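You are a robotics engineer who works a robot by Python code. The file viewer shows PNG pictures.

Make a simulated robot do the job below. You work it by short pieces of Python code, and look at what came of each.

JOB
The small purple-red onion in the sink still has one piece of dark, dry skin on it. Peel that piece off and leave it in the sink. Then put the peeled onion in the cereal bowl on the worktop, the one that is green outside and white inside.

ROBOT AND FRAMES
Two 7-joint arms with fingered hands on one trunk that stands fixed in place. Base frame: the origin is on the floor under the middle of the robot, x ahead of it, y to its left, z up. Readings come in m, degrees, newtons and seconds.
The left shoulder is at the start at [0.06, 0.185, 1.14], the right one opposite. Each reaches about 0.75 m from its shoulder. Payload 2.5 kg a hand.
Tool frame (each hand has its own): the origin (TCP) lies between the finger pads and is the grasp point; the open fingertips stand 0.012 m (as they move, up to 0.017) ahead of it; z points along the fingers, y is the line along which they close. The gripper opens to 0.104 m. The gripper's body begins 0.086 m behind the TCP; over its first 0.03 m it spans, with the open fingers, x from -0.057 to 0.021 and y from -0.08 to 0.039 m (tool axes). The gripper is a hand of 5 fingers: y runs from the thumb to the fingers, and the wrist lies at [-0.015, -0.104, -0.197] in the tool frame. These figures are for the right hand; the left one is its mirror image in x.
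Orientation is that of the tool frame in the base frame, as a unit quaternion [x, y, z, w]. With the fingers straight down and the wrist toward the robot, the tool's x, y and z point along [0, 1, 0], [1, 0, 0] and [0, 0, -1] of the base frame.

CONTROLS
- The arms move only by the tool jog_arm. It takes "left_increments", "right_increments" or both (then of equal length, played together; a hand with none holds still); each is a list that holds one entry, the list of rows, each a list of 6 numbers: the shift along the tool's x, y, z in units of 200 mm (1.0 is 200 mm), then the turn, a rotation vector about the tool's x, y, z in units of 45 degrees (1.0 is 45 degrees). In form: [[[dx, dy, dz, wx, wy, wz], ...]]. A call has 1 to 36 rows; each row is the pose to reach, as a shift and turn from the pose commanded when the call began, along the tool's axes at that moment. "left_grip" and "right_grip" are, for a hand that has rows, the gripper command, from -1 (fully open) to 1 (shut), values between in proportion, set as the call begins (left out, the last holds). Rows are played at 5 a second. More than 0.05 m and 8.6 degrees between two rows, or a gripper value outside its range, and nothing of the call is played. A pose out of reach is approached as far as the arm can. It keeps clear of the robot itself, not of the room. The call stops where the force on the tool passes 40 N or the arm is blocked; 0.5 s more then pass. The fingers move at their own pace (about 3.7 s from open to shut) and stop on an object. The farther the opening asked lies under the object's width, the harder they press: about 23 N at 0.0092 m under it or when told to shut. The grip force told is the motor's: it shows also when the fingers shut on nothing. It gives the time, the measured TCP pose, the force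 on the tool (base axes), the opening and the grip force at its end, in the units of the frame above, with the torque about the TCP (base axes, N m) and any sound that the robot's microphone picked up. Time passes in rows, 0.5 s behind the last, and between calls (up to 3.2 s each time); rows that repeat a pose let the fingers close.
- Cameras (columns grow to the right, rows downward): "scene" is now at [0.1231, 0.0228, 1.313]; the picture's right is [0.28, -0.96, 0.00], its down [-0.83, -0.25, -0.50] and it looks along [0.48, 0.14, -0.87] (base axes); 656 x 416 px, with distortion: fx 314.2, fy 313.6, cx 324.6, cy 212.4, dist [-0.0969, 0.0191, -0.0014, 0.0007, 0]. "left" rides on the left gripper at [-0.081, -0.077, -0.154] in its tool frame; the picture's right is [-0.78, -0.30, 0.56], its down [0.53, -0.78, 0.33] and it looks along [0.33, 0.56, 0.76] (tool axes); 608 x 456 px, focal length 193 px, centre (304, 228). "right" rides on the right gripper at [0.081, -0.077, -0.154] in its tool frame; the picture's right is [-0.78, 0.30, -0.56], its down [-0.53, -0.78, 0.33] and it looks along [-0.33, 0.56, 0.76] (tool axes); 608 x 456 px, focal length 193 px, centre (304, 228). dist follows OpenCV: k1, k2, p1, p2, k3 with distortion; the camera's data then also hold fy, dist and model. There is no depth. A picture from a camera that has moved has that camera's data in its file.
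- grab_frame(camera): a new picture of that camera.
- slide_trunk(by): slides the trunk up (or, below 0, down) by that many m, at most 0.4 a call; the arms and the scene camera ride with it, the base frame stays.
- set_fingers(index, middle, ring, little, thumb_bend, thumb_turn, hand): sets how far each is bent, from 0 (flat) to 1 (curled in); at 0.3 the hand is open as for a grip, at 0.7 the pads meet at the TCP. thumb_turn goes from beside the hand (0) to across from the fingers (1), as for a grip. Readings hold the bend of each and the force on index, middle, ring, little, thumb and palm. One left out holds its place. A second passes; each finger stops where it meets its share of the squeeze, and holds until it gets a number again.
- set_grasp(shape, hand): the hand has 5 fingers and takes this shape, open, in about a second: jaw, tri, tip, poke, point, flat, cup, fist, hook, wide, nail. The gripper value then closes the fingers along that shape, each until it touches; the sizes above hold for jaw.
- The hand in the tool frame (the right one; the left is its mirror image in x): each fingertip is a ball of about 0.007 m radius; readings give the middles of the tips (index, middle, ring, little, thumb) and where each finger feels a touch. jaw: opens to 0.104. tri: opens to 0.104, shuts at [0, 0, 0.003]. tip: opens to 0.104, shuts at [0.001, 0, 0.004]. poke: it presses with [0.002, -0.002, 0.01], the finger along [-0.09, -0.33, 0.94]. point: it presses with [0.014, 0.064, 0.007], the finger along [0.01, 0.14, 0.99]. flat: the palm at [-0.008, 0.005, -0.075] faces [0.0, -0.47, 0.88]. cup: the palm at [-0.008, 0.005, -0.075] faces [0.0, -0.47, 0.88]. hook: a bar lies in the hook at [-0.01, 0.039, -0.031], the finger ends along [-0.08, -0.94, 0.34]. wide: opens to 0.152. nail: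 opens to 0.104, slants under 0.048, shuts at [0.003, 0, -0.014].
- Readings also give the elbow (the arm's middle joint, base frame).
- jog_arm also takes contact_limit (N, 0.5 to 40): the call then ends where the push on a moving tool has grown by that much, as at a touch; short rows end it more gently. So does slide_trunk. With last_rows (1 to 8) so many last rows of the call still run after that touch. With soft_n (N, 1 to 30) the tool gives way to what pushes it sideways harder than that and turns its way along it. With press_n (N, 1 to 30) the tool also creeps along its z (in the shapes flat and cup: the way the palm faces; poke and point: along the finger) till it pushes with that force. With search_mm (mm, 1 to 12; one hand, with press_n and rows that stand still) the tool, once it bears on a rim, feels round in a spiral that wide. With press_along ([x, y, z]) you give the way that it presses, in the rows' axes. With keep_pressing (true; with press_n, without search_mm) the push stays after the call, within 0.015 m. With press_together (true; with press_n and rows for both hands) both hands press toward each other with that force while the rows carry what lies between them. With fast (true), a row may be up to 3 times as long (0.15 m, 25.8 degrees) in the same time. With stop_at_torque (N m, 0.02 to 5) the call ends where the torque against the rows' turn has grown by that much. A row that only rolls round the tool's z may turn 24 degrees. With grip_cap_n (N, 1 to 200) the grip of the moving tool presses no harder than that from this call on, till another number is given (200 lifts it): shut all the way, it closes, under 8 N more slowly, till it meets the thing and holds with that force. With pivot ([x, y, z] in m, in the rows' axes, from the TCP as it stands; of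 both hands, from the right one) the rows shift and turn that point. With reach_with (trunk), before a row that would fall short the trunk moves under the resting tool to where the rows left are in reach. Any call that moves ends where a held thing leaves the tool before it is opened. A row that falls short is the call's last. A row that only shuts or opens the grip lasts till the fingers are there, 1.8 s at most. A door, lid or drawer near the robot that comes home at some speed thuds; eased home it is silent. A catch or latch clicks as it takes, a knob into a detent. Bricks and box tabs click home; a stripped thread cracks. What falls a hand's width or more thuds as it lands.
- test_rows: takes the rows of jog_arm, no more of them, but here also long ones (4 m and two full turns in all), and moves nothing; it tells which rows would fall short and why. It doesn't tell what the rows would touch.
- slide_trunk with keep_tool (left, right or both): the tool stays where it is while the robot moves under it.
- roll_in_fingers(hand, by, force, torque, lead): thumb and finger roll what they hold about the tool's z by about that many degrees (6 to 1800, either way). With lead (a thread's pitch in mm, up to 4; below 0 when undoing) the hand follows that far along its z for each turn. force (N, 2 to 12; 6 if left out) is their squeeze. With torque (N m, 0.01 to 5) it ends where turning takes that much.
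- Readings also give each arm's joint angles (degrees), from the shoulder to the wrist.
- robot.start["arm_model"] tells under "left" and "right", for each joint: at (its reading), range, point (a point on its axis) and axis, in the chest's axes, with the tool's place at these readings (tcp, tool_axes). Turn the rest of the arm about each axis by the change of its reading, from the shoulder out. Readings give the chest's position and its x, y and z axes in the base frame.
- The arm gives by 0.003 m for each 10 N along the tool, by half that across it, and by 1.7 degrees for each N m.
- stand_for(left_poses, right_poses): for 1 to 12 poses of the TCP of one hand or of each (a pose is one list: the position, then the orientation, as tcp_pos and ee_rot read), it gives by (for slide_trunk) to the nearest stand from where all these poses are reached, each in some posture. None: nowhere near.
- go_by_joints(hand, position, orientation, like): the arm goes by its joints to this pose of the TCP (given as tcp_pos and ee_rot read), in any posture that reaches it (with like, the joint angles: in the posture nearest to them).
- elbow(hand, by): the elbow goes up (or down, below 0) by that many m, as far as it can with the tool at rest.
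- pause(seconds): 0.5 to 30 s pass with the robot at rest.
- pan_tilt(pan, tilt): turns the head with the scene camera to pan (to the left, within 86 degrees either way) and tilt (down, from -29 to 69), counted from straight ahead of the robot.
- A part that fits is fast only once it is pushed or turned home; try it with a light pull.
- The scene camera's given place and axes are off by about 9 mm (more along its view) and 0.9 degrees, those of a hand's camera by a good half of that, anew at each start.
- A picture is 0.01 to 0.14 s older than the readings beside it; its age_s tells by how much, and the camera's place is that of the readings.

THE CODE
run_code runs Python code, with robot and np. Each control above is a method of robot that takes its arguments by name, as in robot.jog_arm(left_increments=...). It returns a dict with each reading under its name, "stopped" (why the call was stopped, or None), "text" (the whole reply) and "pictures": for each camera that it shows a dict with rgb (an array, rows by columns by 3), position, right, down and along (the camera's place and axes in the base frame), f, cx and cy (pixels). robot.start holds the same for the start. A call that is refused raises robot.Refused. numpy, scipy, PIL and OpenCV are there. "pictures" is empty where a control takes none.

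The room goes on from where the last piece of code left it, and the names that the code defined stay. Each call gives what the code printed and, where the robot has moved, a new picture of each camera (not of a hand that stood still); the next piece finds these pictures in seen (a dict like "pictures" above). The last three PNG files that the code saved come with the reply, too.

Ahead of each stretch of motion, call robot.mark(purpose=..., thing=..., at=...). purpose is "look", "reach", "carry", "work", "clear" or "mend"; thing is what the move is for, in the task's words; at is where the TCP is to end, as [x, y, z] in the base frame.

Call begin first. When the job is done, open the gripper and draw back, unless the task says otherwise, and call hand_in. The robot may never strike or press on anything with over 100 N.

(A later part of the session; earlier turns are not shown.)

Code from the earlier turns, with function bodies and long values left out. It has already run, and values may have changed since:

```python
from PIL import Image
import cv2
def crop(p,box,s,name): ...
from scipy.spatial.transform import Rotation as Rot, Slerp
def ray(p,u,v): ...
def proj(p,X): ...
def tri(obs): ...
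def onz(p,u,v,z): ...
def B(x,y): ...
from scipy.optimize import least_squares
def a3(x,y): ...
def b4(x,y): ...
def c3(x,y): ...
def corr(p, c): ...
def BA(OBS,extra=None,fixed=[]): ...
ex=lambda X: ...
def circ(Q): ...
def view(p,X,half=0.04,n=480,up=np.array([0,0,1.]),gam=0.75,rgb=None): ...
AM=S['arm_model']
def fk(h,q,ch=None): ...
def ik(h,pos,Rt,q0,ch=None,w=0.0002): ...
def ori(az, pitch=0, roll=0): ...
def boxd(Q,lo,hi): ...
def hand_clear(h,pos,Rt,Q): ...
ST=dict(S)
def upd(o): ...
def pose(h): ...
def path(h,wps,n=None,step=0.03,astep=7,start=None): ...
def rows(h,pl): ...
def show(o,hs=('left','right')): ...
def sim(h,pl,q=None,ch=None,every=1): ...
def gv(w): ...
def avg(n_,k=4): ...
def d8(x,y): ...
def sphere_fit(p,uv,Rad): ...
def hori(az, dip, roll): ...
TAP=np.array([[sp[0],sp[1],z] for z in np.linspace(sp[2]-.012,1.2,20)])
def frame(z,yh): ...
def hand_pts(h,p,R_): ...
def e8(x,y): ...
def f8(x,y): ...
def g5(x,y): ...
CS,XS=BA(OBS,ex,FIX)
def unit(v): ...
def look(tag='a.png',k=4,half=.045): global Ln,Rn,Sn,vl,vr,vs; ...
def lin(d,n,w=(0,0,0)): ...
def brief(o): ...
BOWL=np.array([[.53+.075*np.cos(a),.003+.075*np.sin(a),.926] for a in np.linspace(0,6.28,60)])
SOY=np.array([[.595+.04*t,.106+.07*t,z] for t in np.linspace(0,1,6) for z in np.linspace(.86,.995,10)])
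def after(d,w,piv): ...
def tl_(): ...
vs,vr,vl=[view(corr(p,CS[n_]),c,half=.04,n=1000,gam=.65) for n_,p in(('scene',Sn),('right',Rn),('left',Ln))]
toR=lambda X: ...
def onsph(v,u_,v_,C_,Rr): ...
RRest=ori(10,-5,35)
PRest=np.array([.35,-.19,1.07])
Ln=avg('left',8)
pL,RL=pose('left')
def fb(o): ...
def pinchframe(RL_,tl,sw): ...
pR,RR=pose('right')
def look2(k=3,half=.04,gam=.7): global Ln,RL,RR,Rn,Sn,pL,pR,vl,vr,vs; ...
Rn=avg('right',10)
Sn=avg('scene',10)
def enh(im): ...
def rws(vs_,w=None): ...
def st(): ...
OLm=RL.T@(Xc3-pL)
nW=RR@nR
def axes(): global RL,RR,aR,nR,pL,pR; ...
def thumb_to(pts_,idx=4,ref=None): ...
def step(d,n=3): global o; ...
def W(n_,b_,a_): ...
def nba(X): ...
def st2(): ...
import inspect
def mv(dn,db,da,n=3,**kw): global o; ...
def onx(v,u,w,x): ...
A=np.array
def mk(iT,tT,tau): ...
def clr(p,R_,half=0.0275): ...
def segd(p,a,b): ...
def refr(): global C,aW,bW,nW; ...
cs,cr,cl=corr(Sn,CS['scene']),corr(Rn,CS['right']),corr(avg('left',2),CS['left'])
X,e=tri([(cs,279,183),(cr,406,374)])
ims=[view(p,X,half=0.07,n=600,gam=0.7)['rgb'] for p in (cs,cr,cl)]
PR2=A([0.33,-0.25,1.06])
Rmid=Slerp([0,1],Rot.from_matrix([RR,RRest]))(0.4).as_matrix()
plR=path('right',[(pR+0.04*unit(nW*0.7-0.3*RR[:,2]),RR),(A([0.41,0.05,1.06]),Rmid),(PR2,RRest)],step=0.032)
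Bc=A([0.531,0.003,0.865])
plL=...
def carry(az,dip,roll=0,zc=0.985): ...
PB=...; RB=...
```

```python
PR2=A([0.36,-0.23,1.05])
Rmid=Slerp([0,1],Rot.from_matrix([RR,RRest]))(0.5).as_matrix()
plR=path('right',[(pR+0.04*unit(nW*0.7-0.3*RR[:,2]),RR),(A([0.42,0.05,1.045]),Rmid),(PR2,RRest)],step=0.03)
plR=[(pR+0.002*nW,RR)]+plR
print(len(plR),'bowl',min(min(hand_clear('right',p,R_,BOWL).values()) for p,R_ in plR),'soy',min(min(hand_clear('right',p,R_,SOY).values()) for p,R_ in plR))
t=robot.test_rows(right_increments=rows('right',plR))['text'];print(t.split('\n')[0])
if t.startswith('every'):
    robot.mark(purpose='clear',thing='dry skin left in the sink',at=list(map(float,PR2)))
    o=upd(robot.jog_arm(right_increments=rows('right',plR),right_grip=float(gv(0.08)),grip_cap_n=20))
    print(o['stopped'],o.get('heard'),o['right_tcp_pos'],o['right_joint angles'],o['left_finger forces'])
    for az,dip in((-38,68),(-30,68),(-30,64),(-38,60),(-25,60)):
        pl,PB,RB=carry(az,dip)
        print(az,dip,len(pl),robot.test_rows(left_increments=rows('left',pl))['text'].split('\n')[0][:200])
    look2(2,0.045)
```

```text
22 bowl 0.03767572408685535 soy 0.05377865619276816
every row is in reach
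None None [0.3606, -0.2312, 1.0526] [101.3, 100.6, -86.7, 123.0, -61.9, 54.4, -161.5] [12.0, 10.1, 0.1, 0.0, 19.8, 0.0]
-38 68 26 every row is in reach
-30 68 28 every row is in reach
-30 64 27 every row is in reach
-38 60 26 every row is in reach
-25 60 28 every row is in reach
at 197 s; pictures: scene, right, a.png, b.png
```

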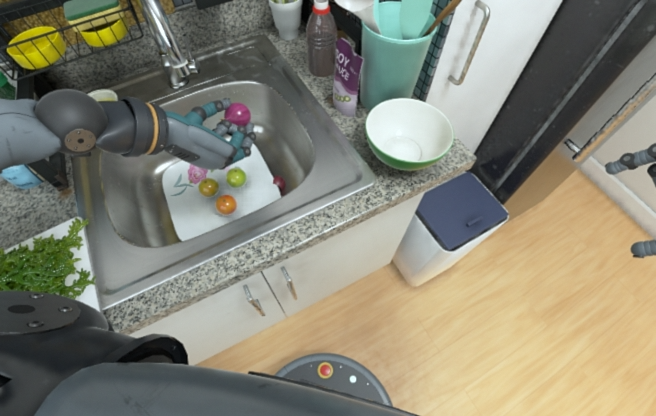

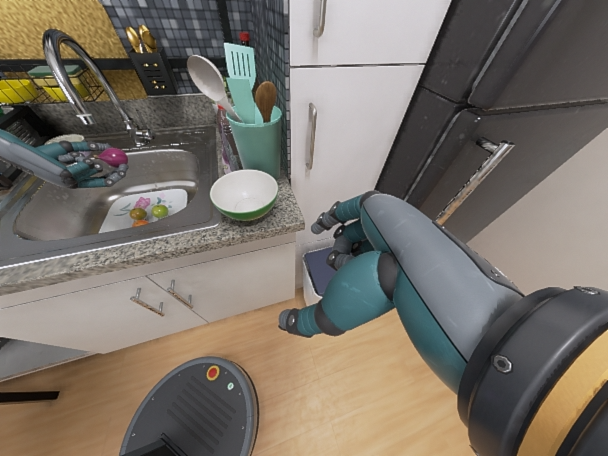

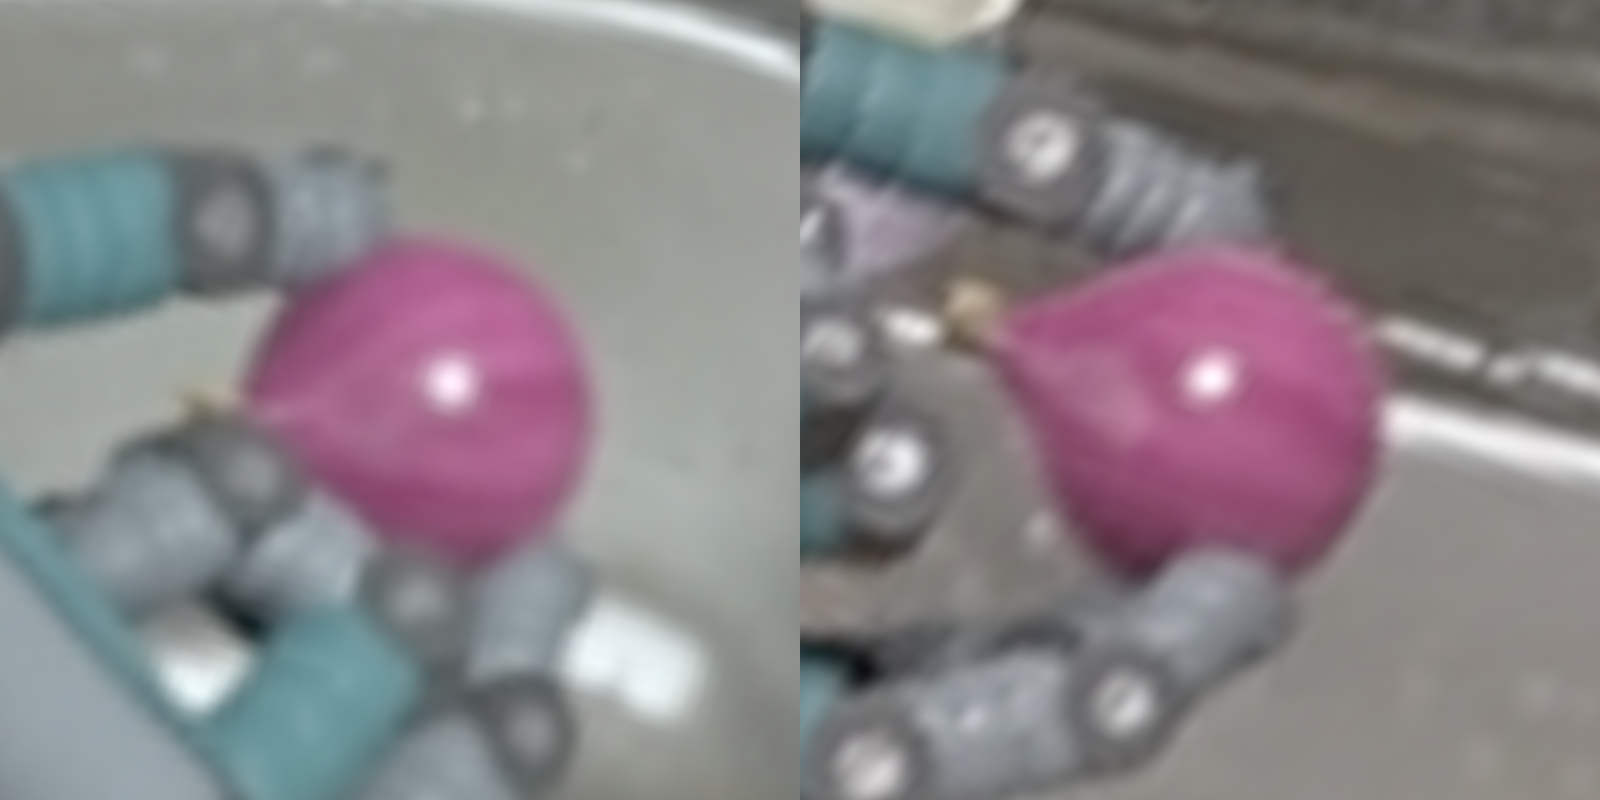

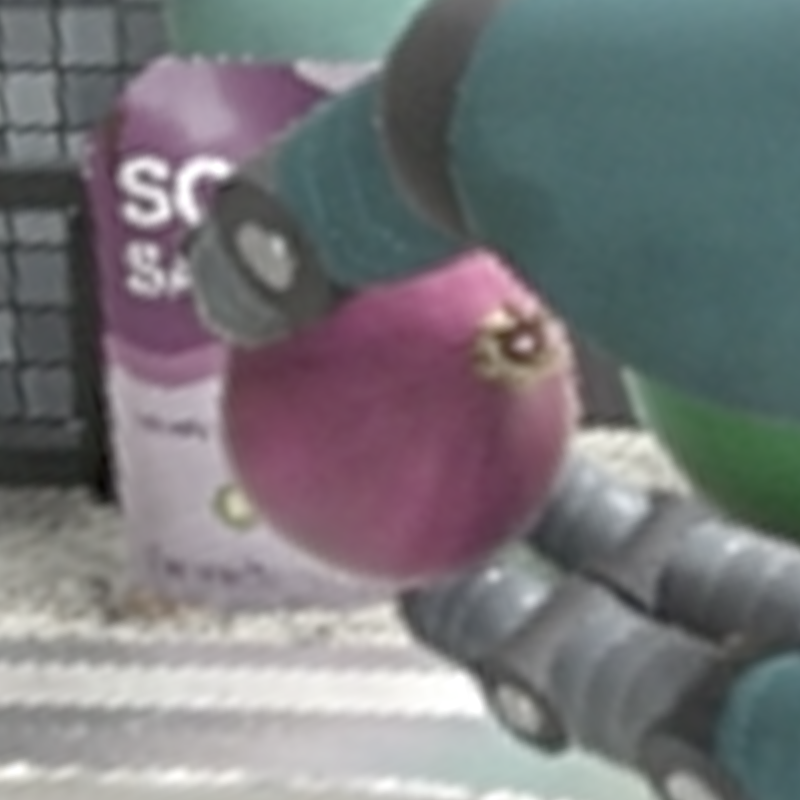

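```python
cs,cr,cl=corr(Sn,CS['scene']),corr(Rn,CS['right']),corr(Ln,CS['left'])
Xl,e=tri([(cr,207,77),(cl,297,370)]);print('ladle',Xl,e)
ims=[]
for p in (cs,cr):
    v=view(p,A([0.531,0.003,0.9]),half=0.12,n=700,gam=1.0);im=np.ascontiguousarray(v['rgb'])
    for th in np.linspace(0,2*np.pi,36):
        for r,z in((0.074,0.924),(0.03,0.865)):
            u=proj(v,A([0.531+r*np.cos(th),0.003+r*np.sin(th),z]));cv2.circle(im,(int(u[0]),int(u[1])),2,(255,0,0),-1)
    ims.append(im)
Image.fromarray(np.hstack(ims)).save('a.png')
pl,PB,RB=carry(-38,68)
print('ladle clr',[round(min(hand_clear('left',p,R_,Xl[None]).values())-0.045,3) for p,R_ in pl])
print('tap',round(min(min(hand_clear('left',p,R_,TAP).values()) for p,R_ in pl),3))
```

```text
ladle [0.625  0.1371 1.0913] [0.0, 0.0]
ladle clr [np.float64(0.195), np.float64(0.192), np.float64(0.181), np.float64(0.17), np.float64(0.16), np.float64(0.149), np.float64(0.138), np.float64(0.128), np.float64(0.118), np.float64(0.109), np.float64(0.1), np.float64(0.092), np.float64(0.084), np.float64(0.077), np.float64(0.07), np.float64(0.064), np.float64(0.059), np.float64(0.055), np.float64(0.054), np.float64(0.054), np.float64(0.056), np.float64(0.062), np.float64(0.065), np.float64(0.065), np.float64(0.066), np.float64(0.067)]
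tap 0.065
at 197 s; pictures: a.png
```

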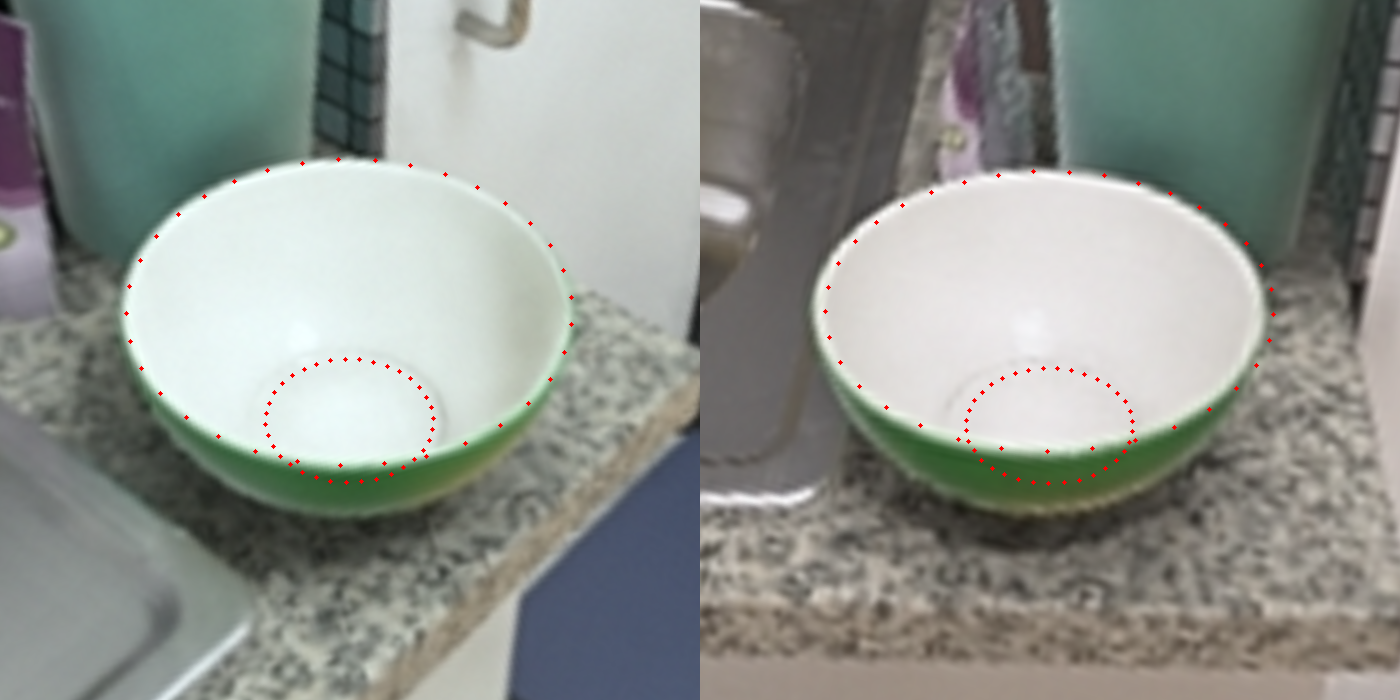

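```python
plL=path('left',[(A([0.458,0.17,0.99]),hori(-35.5,54.5,65)),(A([PB[0]-0.008,PB[1]+0.02,0.985]),hori(-38,67,4)),(A([PB[0],PB[1],0.955]),RB),(PB+A([0,0,0.018]),RB)],step=0.026)
rw=rows('left',plL);t=robot.test_rows(left_increments=rw)['text'];print(len(plL),t.split('\n')[0])
if t.startswith('every'):
    robot.mark(purpose='carry',thing='peeled onion',at=list(map(float,PB)))
    o=upd(robot.jog_arm(left_increments=rw))
    print(o['stopped'],o.get('heard'),o['left_tcp_pos'],o['left_contact_force'],o['left_joint angles'],o['left_finger forces'])
    look2(2,0.1,1.0)
```

```text
26 every row is in reach
None None [0.5268, 0.0023, 0.9103] [-0.7, -0.7, -0.4] [70.1, 10.1, -56.9, 69.1, 55.7, -86.7, 9.8] [11.4, 9.0, 0.1, 0.0, 19.5, 0.0]
at 203 s; pictures: scene, left, a.png, b.png
```

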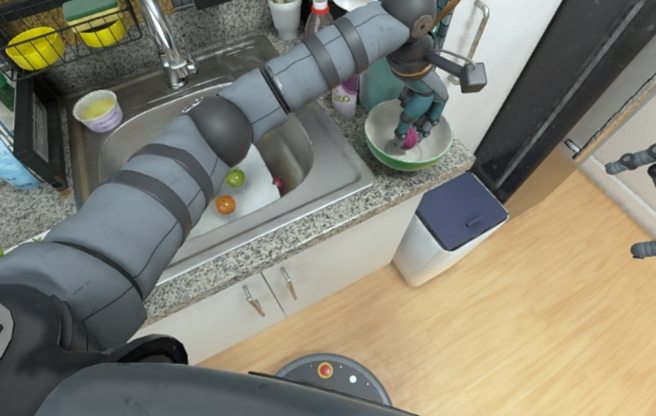

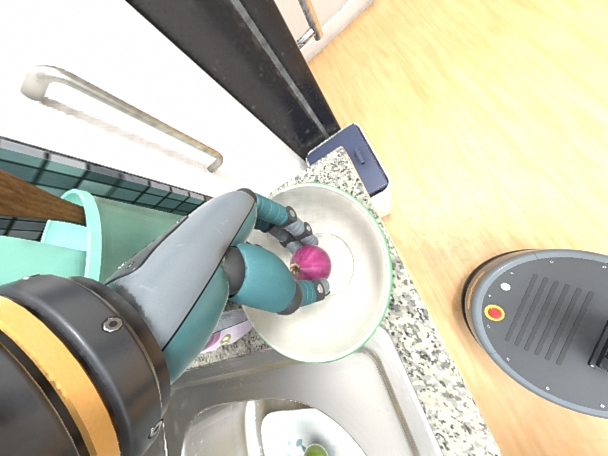

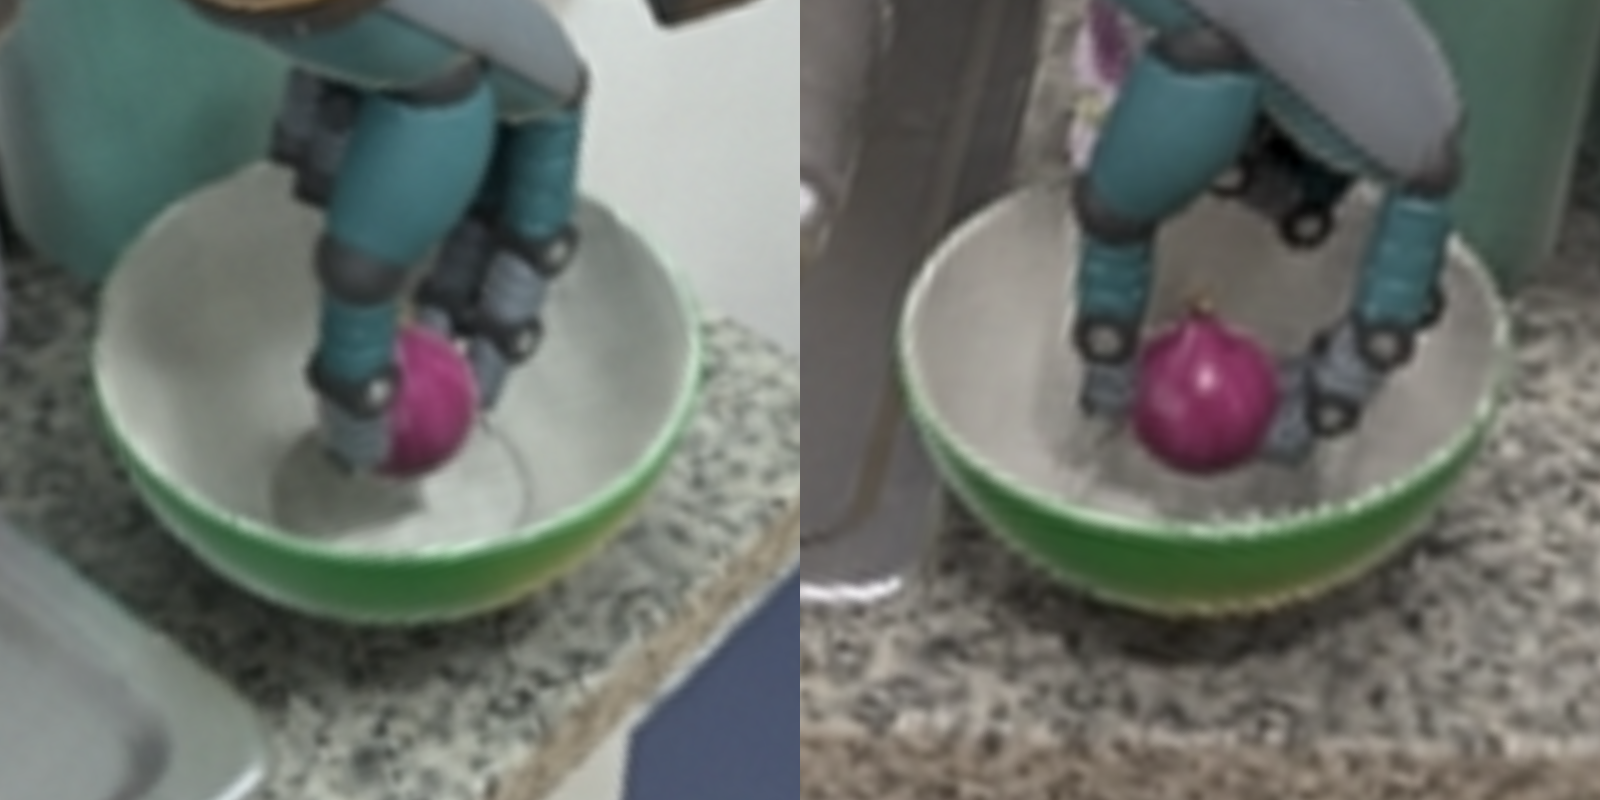

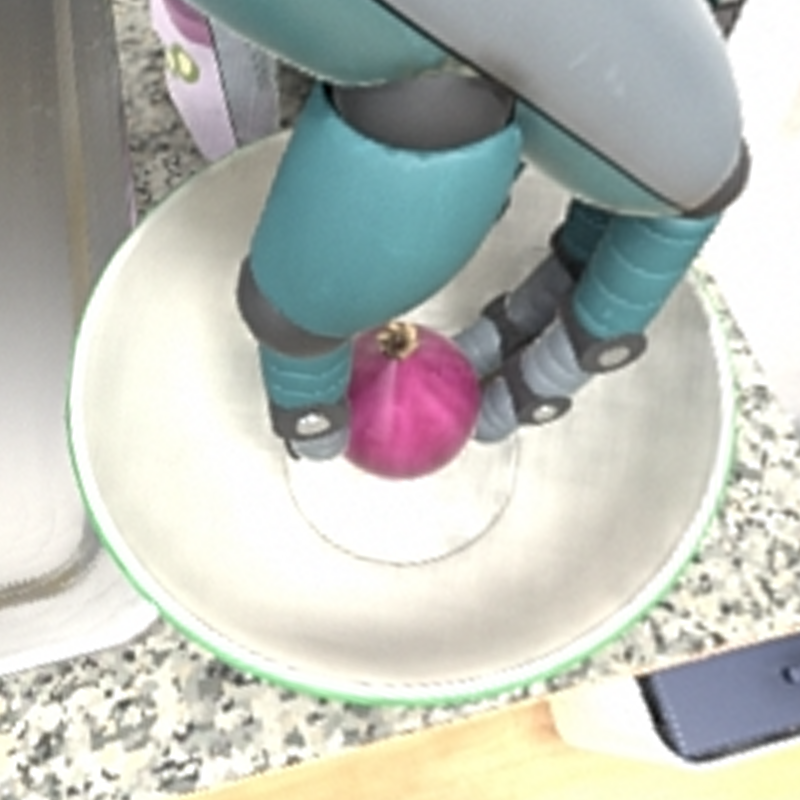

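```python
axes()
zs=[0.005,0.010,0.014,0.0165,0.019,0.021,0.023,0.025,0.027,0.029,0.031]
o=upd(robot.jog_arm(left_increments=rws([RL.T@A([0,0,-z]) for z in zs]),contact_limit=1.5))
print(o['stopped'],o.get('heard'),o['left_tcp_pos'],o['left_contact_force'],o['left_finger forces'],o['left_touch'],o['left_grip_width'],o['left_fingertips'])
look2(2,0.1,1.0)
```

```text
stopped in row 6 (left hand): the force on the tool changed by as much as was asked; the commanded pose now lies on the row's line, as far along as the tool got None [0.5261, 0.0024, 0.893] [-0.5, 1.0, -0.1] [11.4, 9.3, 0.0, 0.0, 19.9, 0.0] [[-0.0079, 0.017, 0.0056], [0.0068, 0.018, 0.0061], None, None, [-0.0032, -0.0186, 0.0043]] 0.0144 [[-0.0104, 0.0207, 0.006], [0.009, 0.0223, 0.0074], [0.0243, -0.006, -0.0648], [0.037, -0.0063, -0.0703], [-0.003, -0.0228, 0.0049]]
at 205 s; pictures: scene, left, a.png, b.png
```

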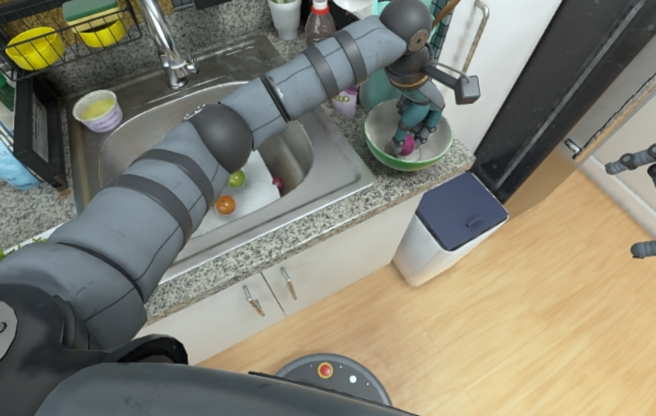

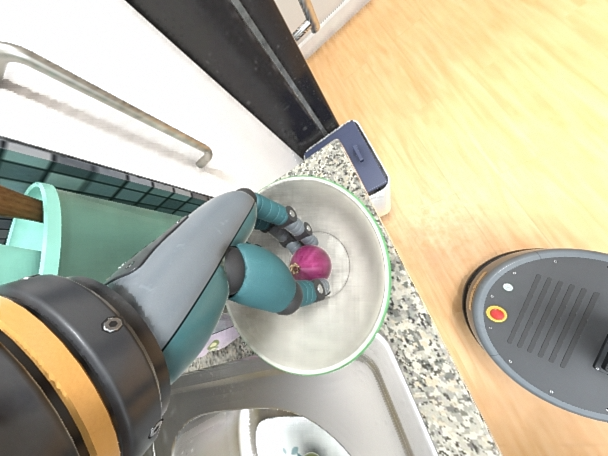

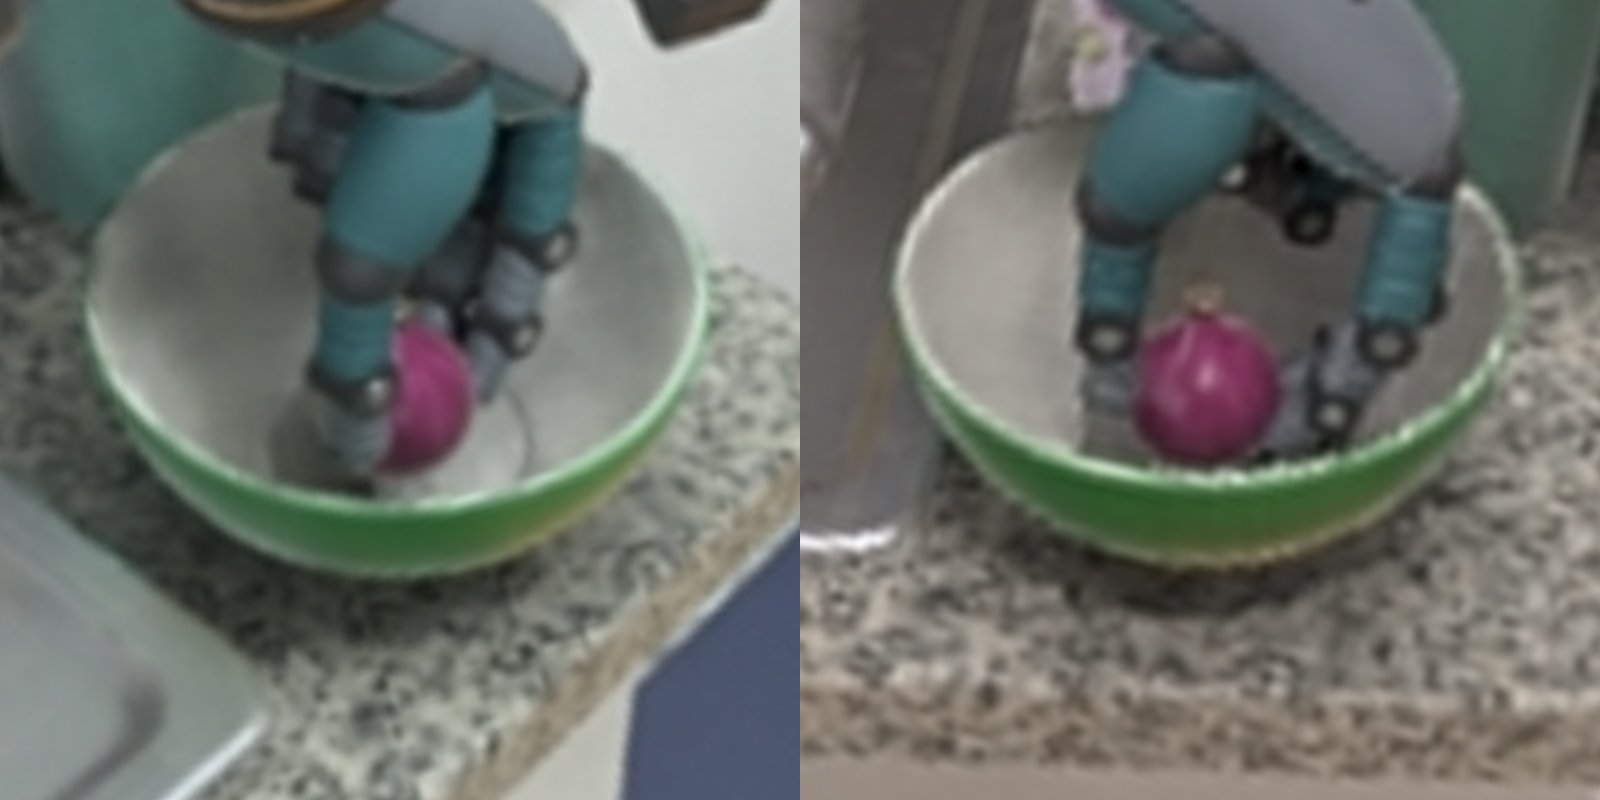

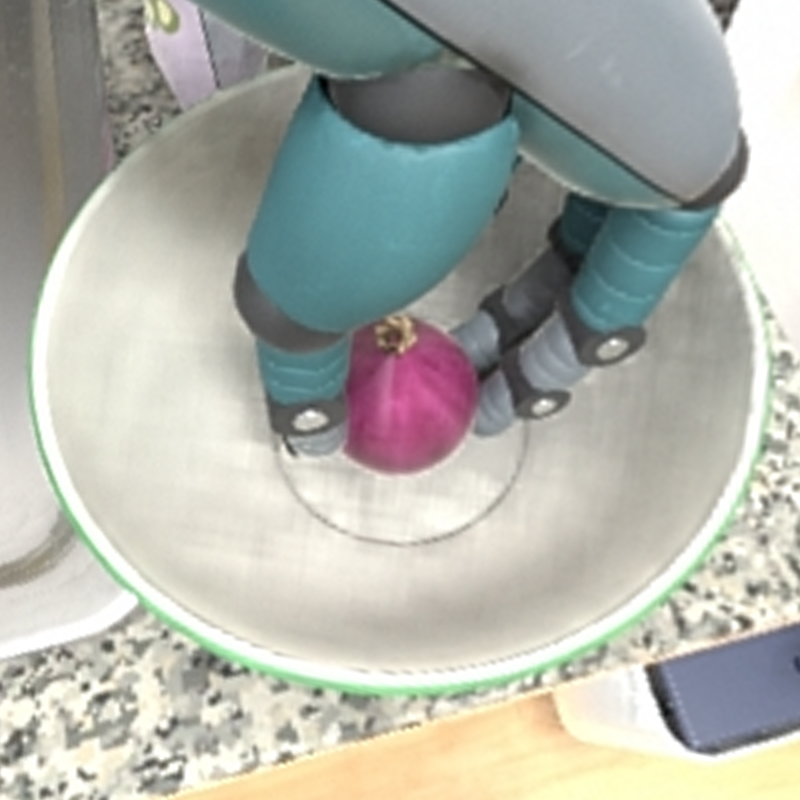

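```python
obs=[(vl,u) for u in((278,440),(310,510),(400,544),(490,513),(527,440))]+[(vs,u) for u in((502,390),(525,413),(535,450),(522,482))]
def res(x):
    r=[]
    for v,u in obs:
        o_,d_=ray(v,*u);X=o_+d_*(x[2]-o_[2])/d_[2];r.append(np.linalg.norm(X[:2]-x[:2])-x[3])
    return np.r_[r,0.3*(x[0]-0.5305),0.3*(x[1]-0.004)]
z=least_squares(res,[0.531,0.003,0.865,0.033]);print(z.x,z.fun)
print('onion',tri([(vs,402,402),(vr,408,390),(vl,402,398)]))
# rim in the left picture
rim=[(30,360),(75,545),(200,655),(400,696),(600,648),(735,520),(773,370),(735,210),(180,125),(75,215)]
def res2(x):
    r=[]
    for u in rim:
        o_,d_=ray(vl,*u);X=o_+d_*(0.924-o_[2])/d_[2];r.append(np.linalg.norm(X[:2]-x[:2])-x[4])
    for v,u in obs[:5]:
        o_,d_=ray(v,*u);X=o_+d_*(x[2]-o_[2])/d_[2];r.append(np.linalg.norm(X[:2]-x[:2])-x[3])
    return r
z=least_squares(res2,[0.531,0.003,0.865,0.033,0.075]);print(z.x,z.fun)
```

```text
[0.5275 0.0039 0.8675 0.0348] [-0.0001  0.0005 -0.0003 -0.0001 -0.0005 -0.0006  0.0007  0.001  -0.0004 -0.0009 -0.    ]
onion (array([0.5252, 0.0027, 0.8884]), [0.0017, 0.0021, 0.0004])
[0.5279 0.0044 0.8655 0.0349 0.0764] [-0.      0.0012  0.0008 -0.0008 -0.0007 -0.0007 -0.0009  0.0024 -0.0022  0.0008 -0.0001  0.0004 -0.0003  0.0001 -0.    ]
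at 205 s; pictures: none, as the robot has not moved
```

```python
axes()
PE=A([0.38,0.20,1.06]);RE=hori(-25,50,0)
plL=path('left',[(pL+A([0,0,0.05]),RL),(pL+A([-0.012,0.012,0.105]),RL),(PE,RE)],step=0.026)
rw=rows('left',[(pL,RL)]*5+plL);t=robot.test_rows(left_increments=rw)['text'];print(len(rw[0]),t.split('\n')[0])
print('soy',min(min(hand_clear('left',p,R_,SOY).values()) for p,R_ in plL),'ladle',min(min(hand_clear('left',p,R_,Xl[None]).values()) for p,R_ in plL))
if t.startswith('every'):
    robot.mark(purpose='clear',thing='peeled onion in the cereal bowl',at=list(map(float,PE)))
    o=upd(robot.jog_arm(left_increments=rws([[0,0,0]]*3),left_grip=float(gv(0.045))))
    print(o['stopped'],o.get('heard'),o['left_finger forces'],o['left_grip_width'],o['left_fingertips'])
    if max(o['left_finger forces'])<0.5 and o['left_grip_width']>0.04:
        o=upd(robot.jog_arm(left_increments=rows('left',plL)))
        print(o['stopped'],o.get('heard'),o['left_tcp_pos'],o['left_finger forces'])
```

```text
21 every row is in reach
soy 0.06638259358654974 ladle 0.08120400718569701
None None [0.0, 0.4, 0.0, 0.0, 0.1, 0.0] 0.0459 [[-0.0092, 0.0297, 0.0041], [0.0084, 0.0299, 0.0019], [0.025, -0.0072, -0.0553], [0.0373, -0.0083, -0.0608], [0.0, -0.0311, 0.0031]]
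None None [0.382, 0.2021, 1.0603] [0.0, 0.0, 0.1, 0.0, 0.0, 0.0]
at 211 s; pictures: scene, left
```

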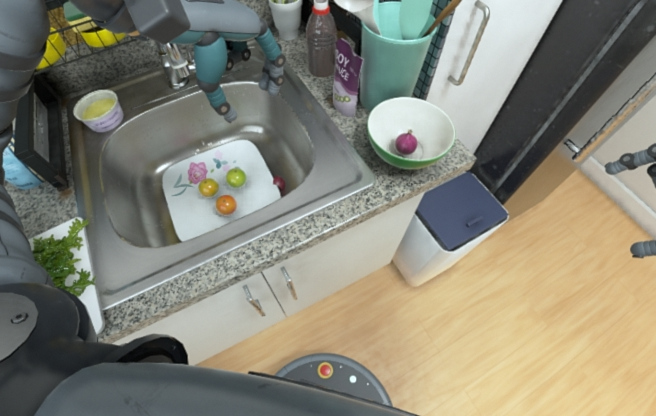

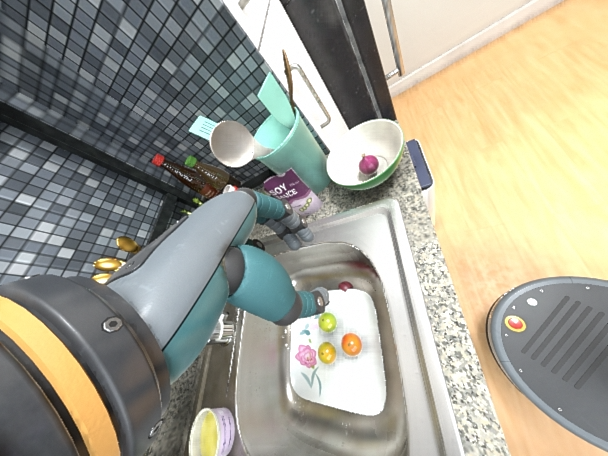

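```python
S9=corr(avg('scene',4),CS['scene']);L9=corr(avg('left',3),CS['left'])
ims=[]
for p in (cs,S9,L9):
    v=view(p,A([0.531,0.003,0.9]),half=0.12,n=600,gam=1.0);im=np.ascontiguousarray(v['rgb'])
    for th in np.linspace(0,2*np.pi,36):
        u=proj(v,A([0.531+0.074*np.cos(th),0.003+0.074*np.sin(th),0.924]));cv2.circle(im,(int(u[0]),int(u[1])),2,(255,0,0),-1)
    ims.append(im)
Image.fromarray(np.hstack(ims)).save('a.png')
p0=robot.start['pictures']['scene']
Image.fromarray(np.hstack([view(p,A([0.48,0.27,0.8]),half=0.42,n=850,gam=1.0)['rgb'] for p in (corr(p0,CS['scene']),S9)])).save('b.png')
```

```text
at 211 s; pictures: a.png, b.png
```

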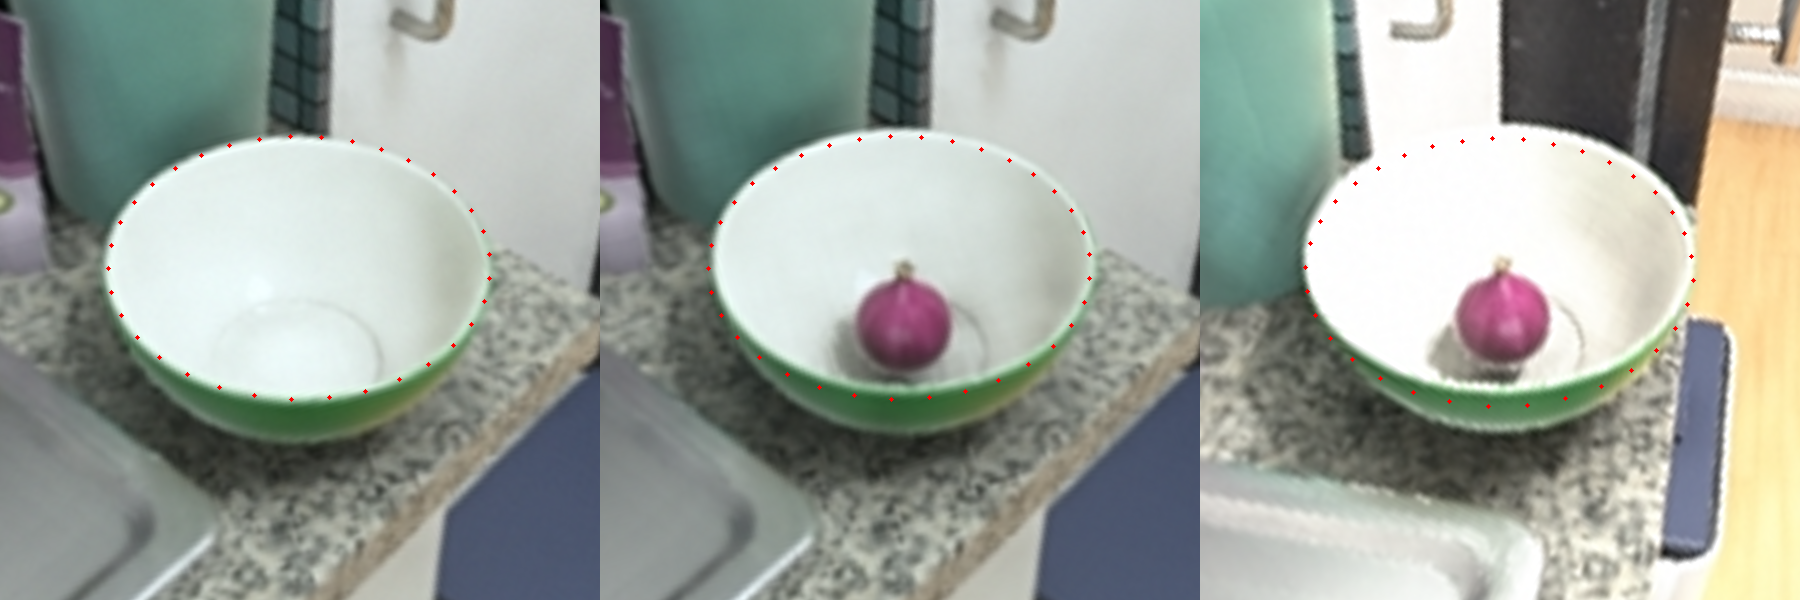

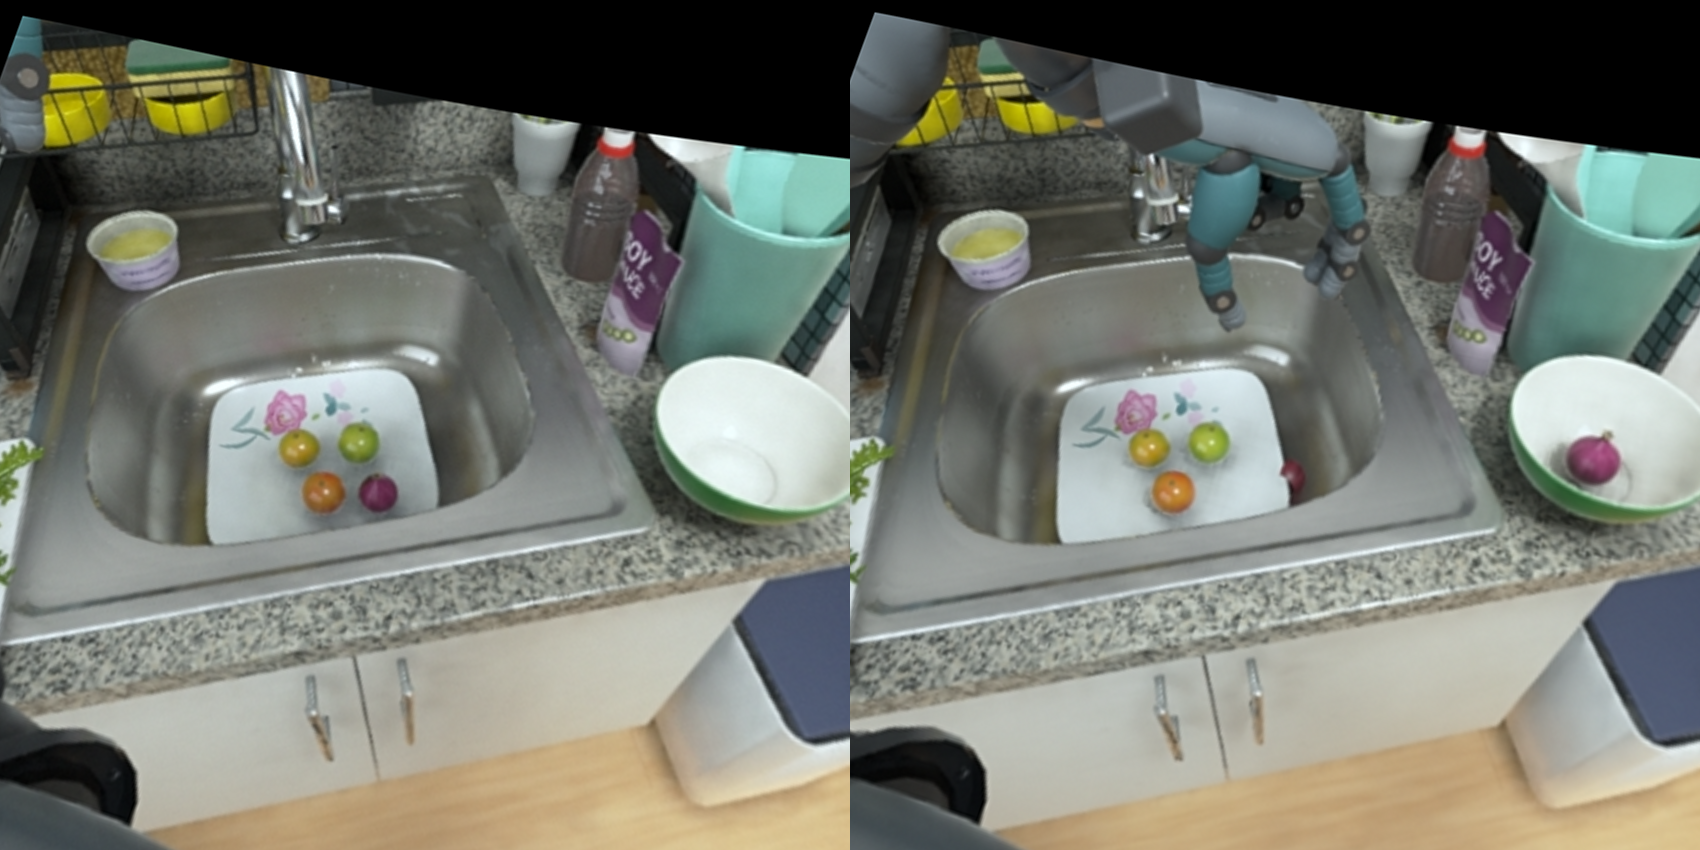

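Request:
hand_in()

```text
Handed in.
```

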